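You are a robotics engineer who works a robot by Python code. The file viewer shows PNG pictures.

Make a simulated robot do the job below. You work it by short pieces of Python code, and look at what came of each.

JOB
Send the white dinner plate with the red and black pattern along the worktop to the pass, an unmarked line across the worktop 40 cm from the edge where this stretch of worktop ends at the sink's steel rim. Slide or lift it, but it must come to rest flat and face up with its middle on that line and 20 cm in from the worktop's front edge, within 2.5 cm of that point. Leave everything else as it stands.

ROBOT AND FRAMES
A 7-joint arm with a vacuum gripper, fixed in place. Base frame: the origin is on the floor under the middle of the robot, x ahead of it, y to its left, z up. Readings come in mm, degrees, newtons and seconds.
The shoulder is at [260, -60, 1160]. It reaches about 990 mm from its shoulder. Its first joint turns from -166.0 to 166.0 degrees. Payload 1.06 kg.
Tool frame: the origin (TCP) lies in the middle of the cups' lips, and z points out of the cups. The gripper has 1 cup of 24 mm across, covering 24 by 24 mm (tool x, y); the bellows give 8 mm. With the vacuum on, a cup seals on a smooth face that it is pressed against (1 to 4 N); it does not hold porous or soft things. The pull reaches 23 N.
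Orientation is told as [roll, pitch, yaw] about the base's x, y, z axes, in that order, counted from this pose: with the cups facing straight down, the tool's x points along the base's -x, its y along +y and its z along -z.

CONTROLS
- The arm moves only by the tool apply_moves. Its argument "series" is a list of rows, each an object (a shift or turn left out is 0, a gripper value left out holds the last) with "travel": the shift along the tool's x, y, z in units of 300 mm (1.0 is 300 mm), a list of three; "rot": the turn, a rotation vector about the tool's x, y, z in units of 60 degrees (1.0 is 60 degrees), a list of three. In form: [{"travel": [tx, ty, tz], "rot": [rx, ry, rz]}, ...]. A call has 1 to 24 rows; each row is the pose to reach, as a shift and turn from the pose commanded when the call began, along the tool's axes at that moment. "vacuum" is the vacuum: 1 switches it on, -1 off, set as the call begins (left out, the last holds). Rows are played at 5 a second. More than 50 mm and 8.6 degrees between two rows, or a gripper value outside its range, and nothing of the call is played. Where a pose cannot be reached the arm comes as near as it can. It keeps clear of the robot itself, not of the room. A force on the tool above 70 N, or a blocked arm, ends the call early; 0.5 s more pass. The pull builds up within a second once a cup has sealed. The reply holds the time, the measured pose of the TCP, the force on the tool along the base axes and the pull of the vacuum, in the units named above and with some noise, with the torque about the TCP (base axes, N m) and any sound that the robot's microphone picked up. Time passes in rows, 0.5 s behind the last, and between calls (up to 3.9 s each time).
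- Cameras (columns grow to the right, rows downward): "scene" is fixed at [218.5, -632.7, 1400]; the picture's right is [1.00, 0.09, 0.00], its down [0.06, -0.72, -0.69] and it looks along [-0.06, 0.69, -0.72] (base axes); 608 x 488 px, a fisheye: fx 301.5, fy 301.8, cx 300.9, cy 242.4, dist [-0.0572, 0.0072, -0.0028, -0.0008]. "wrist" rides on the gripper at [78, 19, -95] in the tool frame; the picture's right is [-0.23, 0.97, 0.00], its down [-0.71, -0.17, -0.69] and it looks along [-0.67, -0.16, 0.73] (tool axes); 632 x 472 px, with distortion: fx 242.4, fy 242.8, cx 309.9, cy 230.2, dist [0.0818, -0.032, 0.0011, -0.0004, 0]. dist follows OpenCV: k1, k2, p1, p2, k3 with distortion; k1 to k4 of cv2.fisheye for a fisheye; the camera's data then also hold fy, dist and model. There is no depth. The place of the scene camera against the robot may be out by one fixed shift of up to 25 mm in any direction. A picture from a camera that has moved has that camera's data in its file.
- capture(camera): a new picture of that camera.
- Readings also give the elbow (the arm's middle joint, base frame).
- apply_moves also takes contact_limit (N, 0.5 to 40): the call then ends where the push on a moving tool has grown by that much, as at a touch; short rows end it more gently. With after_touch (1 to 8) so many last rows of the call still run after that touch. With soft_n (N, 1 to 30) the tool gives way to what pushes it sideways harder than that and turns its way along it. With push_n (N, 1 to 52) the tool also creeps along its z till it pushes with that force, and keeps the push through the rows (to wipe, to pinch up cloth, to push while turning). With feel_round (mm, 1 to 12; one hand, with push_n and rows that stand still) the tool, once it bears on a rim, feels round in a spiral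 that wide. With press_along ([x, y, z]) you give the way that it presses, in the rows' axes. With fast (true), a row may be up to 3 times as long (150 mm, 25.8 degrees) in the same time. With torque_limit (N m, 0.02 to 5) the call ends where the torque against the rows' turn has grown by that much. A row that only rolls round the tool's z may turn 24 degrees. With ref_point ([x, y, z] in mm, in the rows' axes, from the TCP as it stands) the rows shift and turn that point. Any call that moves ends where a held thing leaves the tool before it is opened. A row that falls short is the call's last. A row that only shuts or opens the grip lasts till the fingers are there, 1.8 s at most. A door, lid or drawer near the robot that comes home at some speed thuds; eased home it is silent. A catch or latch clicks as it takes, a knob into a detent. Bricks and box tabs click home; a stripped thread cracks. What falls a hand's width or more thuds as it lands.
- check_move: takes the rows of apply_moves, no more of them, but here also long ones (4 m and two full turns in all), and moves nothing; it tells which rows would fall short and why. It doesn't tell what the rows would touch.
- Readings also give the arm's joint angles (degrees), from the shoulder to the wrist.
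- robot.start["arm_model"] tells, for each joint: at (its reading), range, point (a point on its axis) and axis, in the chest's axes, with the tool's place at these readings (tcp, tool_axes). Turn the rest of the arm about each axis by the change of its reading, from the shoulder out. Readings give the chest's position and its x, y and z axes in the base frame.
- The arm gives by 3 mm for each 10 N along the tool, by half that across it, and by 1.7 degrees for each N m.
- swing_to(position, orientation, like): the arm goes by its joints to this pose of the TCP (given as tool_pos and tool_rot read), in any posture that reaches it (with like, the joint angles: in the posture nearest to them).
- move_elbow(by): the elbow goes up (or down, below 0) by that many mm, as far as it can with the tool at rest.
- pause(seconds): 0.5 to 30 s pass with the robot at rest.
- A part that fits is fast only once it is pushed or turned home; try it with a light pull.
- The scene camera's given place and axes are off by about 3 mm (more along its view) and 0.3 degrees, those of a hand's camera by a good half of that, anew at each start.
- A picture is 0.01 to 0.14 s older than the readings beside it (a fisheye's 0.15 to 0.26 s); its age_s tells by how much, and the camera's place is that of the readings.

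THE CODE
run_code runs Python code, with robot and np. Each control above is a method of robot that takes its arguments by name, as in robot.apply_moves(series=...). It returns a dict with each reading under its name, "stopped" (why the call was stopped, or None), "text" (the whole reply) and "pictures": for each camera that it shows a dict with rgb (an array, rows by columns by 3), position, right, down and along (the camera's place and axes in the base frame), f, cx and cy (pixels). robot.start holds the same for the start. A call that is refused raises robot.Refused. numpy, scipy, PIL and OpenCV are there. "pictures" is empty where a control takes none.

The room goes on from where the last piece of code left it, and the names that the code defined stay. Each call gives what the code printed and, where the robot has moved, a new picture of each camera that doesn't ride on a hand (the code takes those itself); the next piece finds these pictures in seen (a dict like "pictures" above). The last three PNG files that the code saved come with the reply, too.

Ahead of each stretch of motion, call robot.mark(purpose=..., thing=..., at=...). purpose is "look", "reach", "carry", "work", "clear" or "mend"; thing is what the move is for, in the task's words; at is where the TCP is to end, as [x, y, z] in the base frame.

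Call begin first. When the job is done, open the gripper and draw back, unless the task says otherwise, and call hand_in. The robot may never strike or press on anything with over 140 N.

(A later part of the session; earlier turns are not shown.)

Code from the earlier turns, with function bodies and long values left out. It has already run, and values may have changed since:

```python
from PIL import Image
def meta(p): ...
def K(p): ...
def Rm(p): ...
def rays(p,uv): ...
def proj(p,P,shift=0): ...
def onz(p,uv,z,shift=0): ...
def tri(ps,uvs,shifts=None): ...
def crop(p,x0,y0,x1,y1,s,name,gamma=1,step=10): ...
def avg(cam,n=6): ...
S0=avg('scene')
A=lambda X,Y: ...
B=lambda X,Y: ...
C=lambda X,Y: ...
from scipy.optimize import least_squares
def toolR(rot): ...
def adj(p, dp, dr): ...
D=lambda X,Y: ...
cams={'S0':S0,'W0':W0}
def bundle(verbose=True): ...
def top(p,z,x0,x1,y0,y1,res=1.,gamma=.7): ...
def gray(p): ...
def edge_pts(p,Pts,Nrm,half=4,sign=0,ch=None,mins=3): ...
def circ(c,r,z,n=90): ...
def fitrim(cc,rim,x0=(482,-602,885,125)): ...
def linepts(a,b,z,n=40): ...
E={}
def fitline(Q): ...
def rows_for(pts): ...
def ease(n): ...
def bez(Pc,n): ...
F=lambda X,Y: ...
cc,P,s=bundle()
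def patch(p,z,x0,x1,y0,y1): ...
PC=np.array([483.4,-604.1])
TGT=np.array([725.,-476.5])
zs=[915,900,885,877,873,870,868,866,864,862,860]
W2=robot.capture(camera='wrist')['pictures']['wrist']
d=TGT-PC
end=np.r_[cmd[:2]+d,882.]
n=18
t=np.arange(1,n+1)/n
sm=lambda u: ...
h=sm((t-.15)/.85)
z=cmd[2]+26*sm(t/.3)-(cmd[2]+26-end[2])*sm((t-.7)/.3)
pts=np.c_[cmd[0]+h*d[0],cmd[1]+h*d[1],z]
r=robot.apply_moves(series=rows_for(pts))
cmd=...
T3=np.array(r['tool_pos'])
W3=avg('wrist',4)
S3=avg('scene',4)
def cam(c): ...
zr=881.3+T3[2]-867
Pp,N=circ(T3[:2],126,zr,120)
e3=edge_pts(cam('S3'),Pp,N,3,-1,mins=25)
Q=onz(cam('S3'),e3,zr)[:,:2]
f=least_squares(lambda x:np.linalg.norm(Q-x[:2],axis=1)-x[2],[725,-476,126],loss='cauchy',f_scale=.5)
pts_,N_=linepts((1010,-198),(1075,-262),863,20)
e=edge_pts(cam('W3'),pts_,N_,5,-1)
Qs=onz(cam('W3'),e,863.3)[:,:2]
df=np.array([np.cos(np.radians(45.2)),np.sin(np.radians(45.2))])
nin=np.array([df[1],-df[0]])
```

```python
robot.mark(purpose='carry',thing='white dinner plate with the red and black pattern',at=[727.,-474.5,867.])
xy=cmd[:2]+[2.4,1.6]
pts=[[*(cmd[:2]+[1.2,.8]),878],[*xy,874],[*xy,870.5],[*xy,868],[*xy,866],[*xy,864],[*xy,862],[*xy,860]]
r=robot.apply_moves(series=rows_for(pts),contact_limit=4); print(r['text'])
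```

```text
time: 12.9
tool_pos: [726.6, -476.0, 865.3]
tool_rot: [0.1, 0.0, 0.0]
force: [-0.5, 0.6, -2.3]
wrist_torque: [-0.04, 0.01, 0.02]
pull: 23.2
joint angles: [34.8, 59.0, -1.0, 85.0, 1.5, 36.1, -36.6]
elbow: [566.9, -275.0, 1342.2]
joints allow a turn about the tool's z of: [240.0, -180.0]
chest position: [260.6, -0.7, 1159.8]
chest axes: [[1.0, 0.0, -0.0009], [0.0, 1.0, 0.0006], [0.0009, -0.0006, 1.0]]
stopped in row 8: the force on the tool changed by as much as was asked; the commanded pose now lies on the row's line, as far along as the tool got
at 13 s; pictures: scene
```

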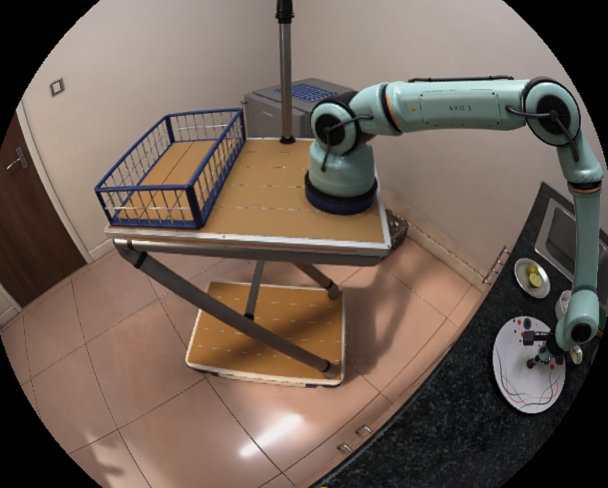

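```python
robot.mark(purpose='carry',thing='white dinner plate with the red and black pattern',at=[726.6,-476.,864.])
row=lambda dz:{'travel':[0,0,dz/300],'rot':[0,0,0]}
r=robot.apply_moves(series=[row(1),row(2),row(2),row(2)]); print(r['text'])
```

```text
time: 13.7
tool_pos: [726.4, -475.7, 865.1]
tool_rot: [0.1, 0.0, 0.0]
force: [0.6, 0.2, 0.3]
mean force: [0.17, -0.5, 0.02]
wrist_torque: [-0.02, 0.0, -0.01]
pull: 22.9
joint angles: [34.8, 59.0, -1.1, 85.1, 1.6, 36.0, -36.6]
elbow: [567.1, -273.8, 1340.6]
joints allow a turn about the tool's z of: [240.0, -180.0]
chest position: [260.6, -0.7, 1159.8]
chest axes: [[1.0, 0.0, -0.0009], [0.0, 1.0, 0.0006], [0.0009, -0.0006, 1.0]]
at 14 s; pictures: scene
```

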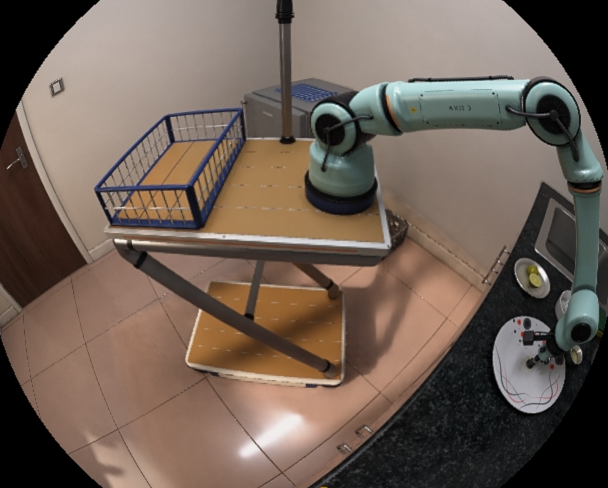

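```python
cmd=np.array([727.,-476.,863.]); goal=np.array([640.,-420.,1070.])
robot.mark(purpose='clear',thing='white dinner plate with the red and black pattern',at=goal.tolist())
r=robot.apply_moves(series=[row(0),row(0)],vacuum=-1); print(r['text'])
if r['pull']<1.5:
    pts=bez([cmd,cmd+[0,0,130],goal],11)
    r=robot.apply_moves(series=rows_for(pts)); print(r['text']); cmd=goal.copy()
    W4=avg('wrist',4); S4=avg('scene',4); cams['W4']=W4; cams['S4']=S4
    Image.fromarray(W4['rgb']).resize((1264,944),Image.LANCZOS).save('a.png')
    Image.fromarray(np.hstack([top(cam(c),862.3,450,1200,-850,0,1.,.6) for c in('S4','W4')])).save('b.png')
```

```text
time: 14.6
tool_pos: [726.8, -476.2, 866.2]
tool_rot: [0.2, 0.1, 0.0]
force: [0.6, 0.4, -0.9]
mean force: [-0.09, -0.07, 0.18]
wrist_torque: [-0.01, 0.01, 0.01]
pull: 0.1
joint angles: [34.7, 59.1, -1.1, 85.0, 1.5, 36.1, -36.5]
elbow: [566.5, -274.8, 1340.1]
joints allow a turn about the tool's z of: [240.0, -180.0]
chest position: [261.0, -1.2, 1159.7]
chest axes: [[1.0, 0.0, -0.0012], [0.0, 1.0, 0.001], [0.0012, -0.001, 1.0]]
time: 17.2
tool_pos: [638.3, -421.7, 1070.7]
tool_rot: [0.1, 0.1, 0.0]
force: [0.6, -0.1, -0.3]
wrist_torque: [0.04, 0.01, 0.0]
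pull: 0.1
joint angles: [33.4, 28.9, -3.6, 106.4, 2.4, 44.9, -38.3]
elbow: [452.6, -191.2, 1503.3]
joints allow a turn about the tool's z of: [260.0, -190.0]
chest position: [260.8, -1.0, 1159.7]
chest axes: [[1.0, 0.0, -0.0011], [0.0, 1.0, 0.0008], [0.0011, -0.0008, 1.0]]
at 17 s; pictures: scene, a.png, b.png
```

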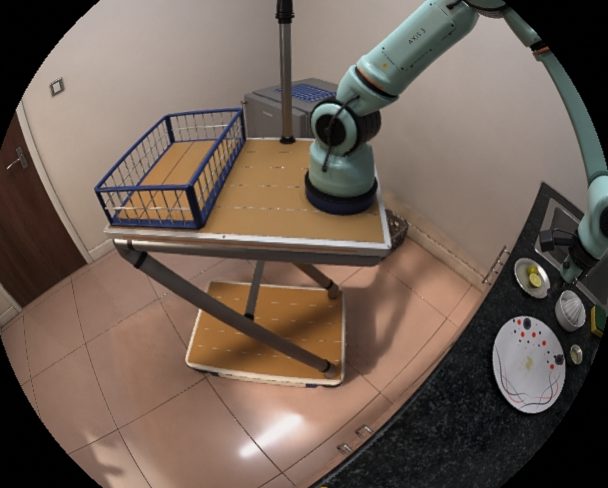

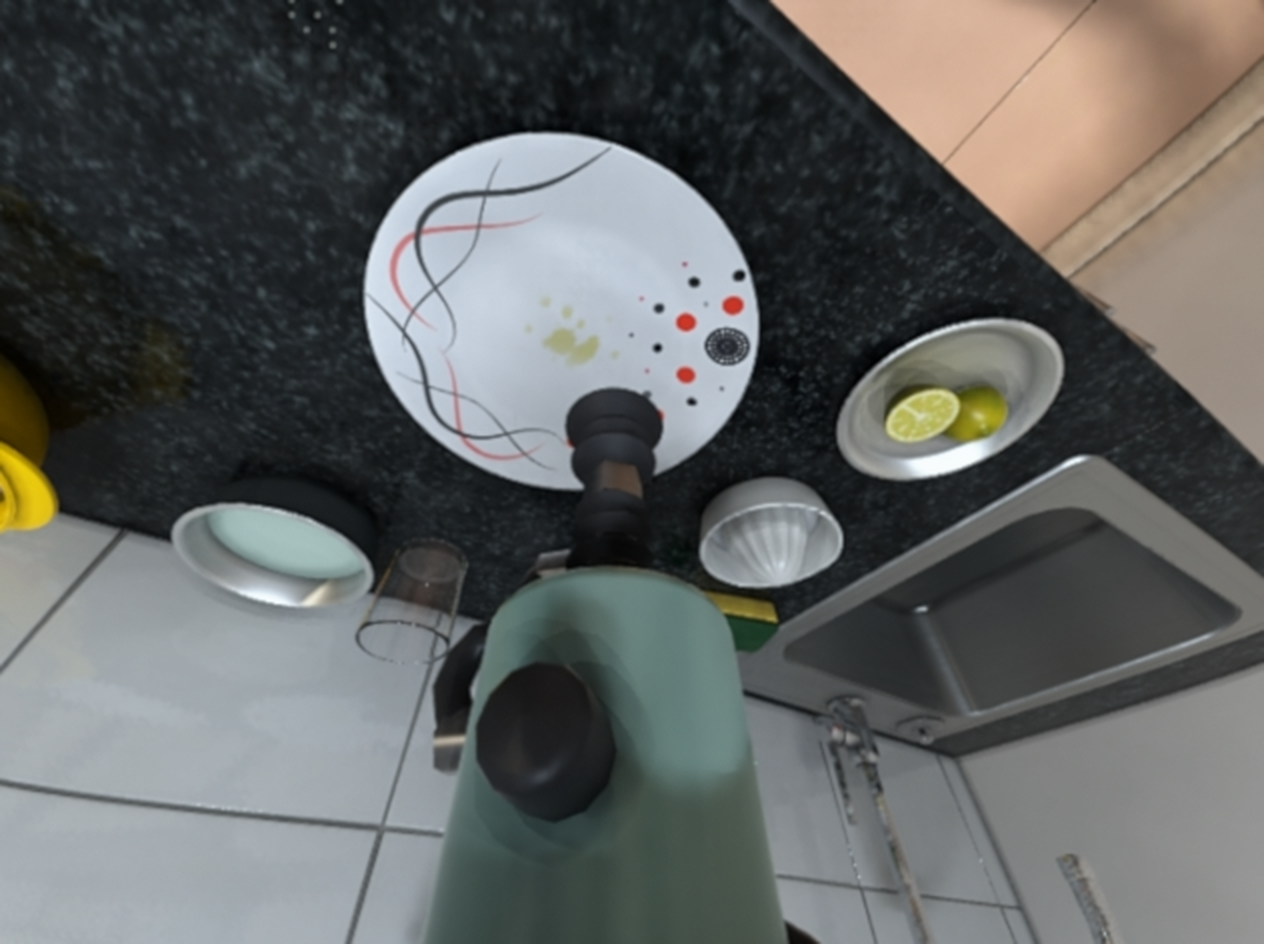

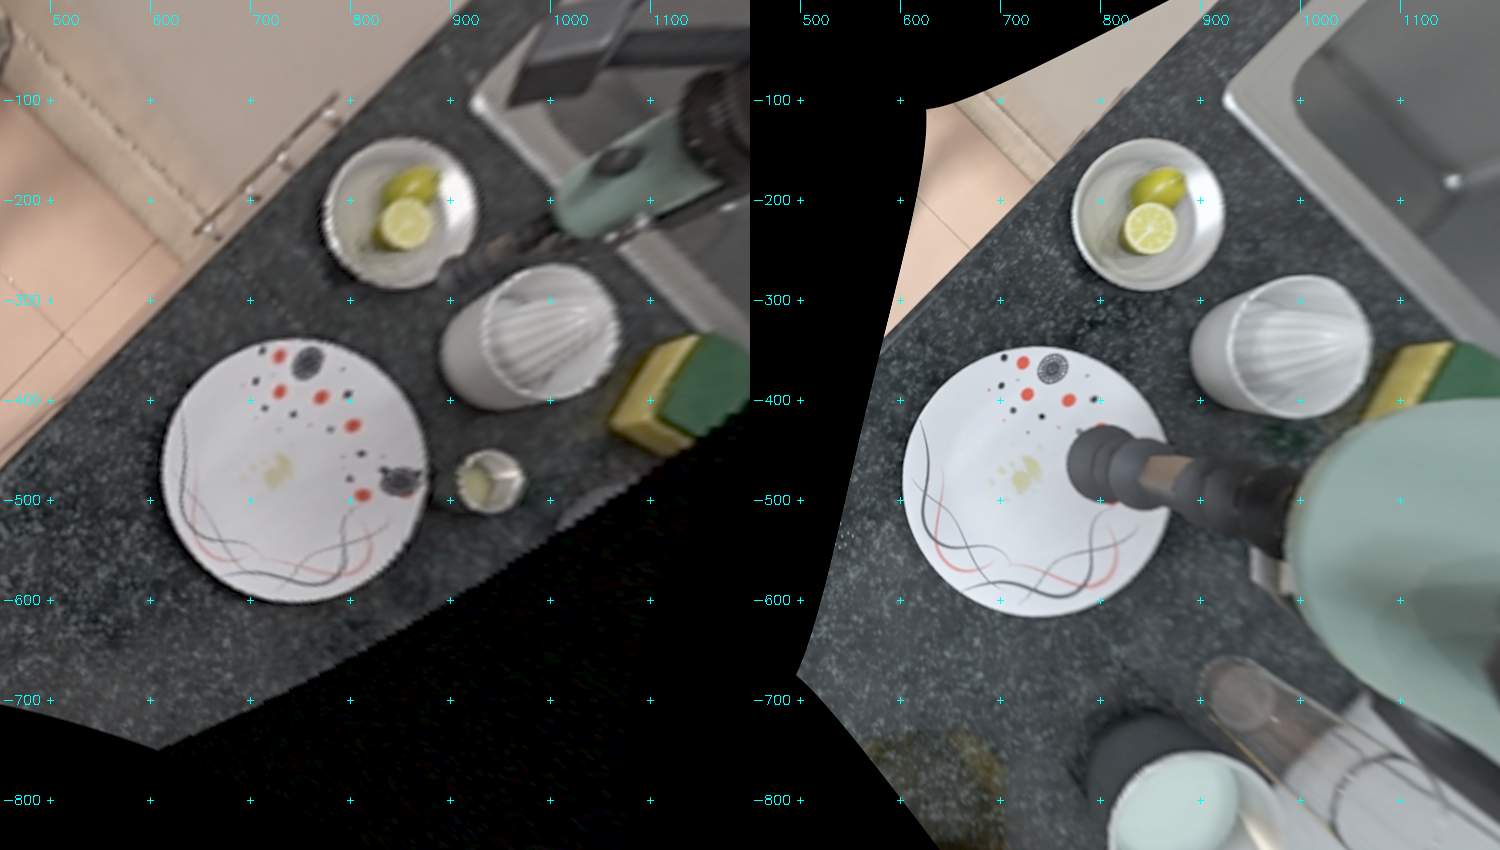

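```python
for c in('S4','W4'):
    p=cam(c); Pp,N=circ((726,-476),126,881,120); e=edge_pts(p,Pp,N,5,-1,mins=25); Q=onz(p,e,881)[:,:2]
    f=least_squares(lambda x:np.linalg.norm(Q-x[:2],axis=1)-x[2],[725,-476,126],loss='cauchy',f_scale=.5)
    ef=edge_pts(p,*linepts((600,-320),(880,-38),862),5,-1,mins=8); es=edge_pts(p,*linepts((935,-122),(1130,-318),863),3,-1) if c=='W4' else E['sink','S0']
    print(c,f.x.round(1),'to rim',np.median((onz(p,es,863.3)[:,:2]-f.x[:2])@df).round(1),'from front',np.median((f.x[:2]-onz(p,ef,861.5)[:,:2])@nin).round(1))
Image.fromarray(np.hstack([S0['rgb'][230:400,480:],S4['rgb'][230:400,480:]])).resize((1280,850),Image.LANCZOS).save('a.png')
```

```text
S4 [ 725.7 -476.3  126.6] to rim 399.5 from front 200.4
W4 [ 726.2 -476.3  126.4] to rim 401.2 from front 199.7
at 17 s; pictures: a.png
```

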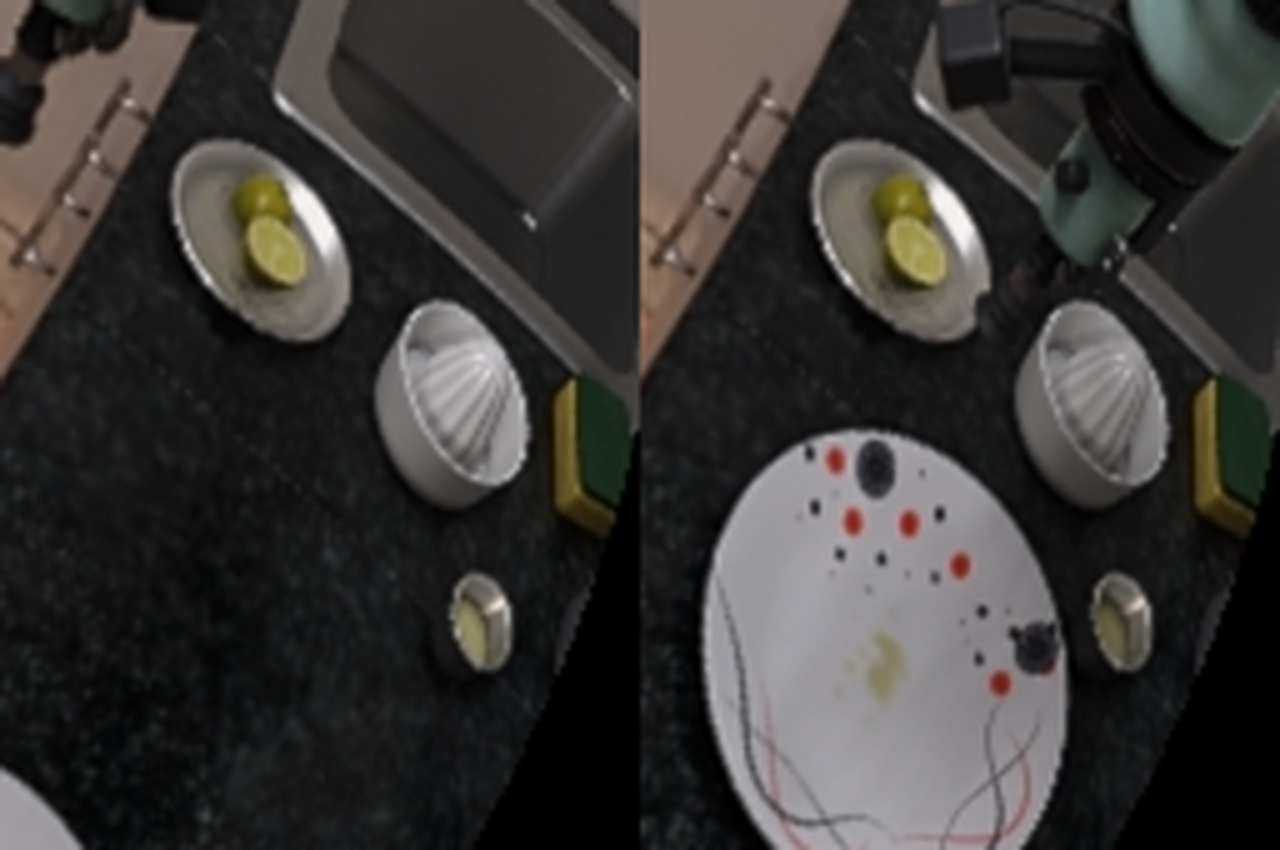

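Request:
hand_in()

```text
Handed in.
```

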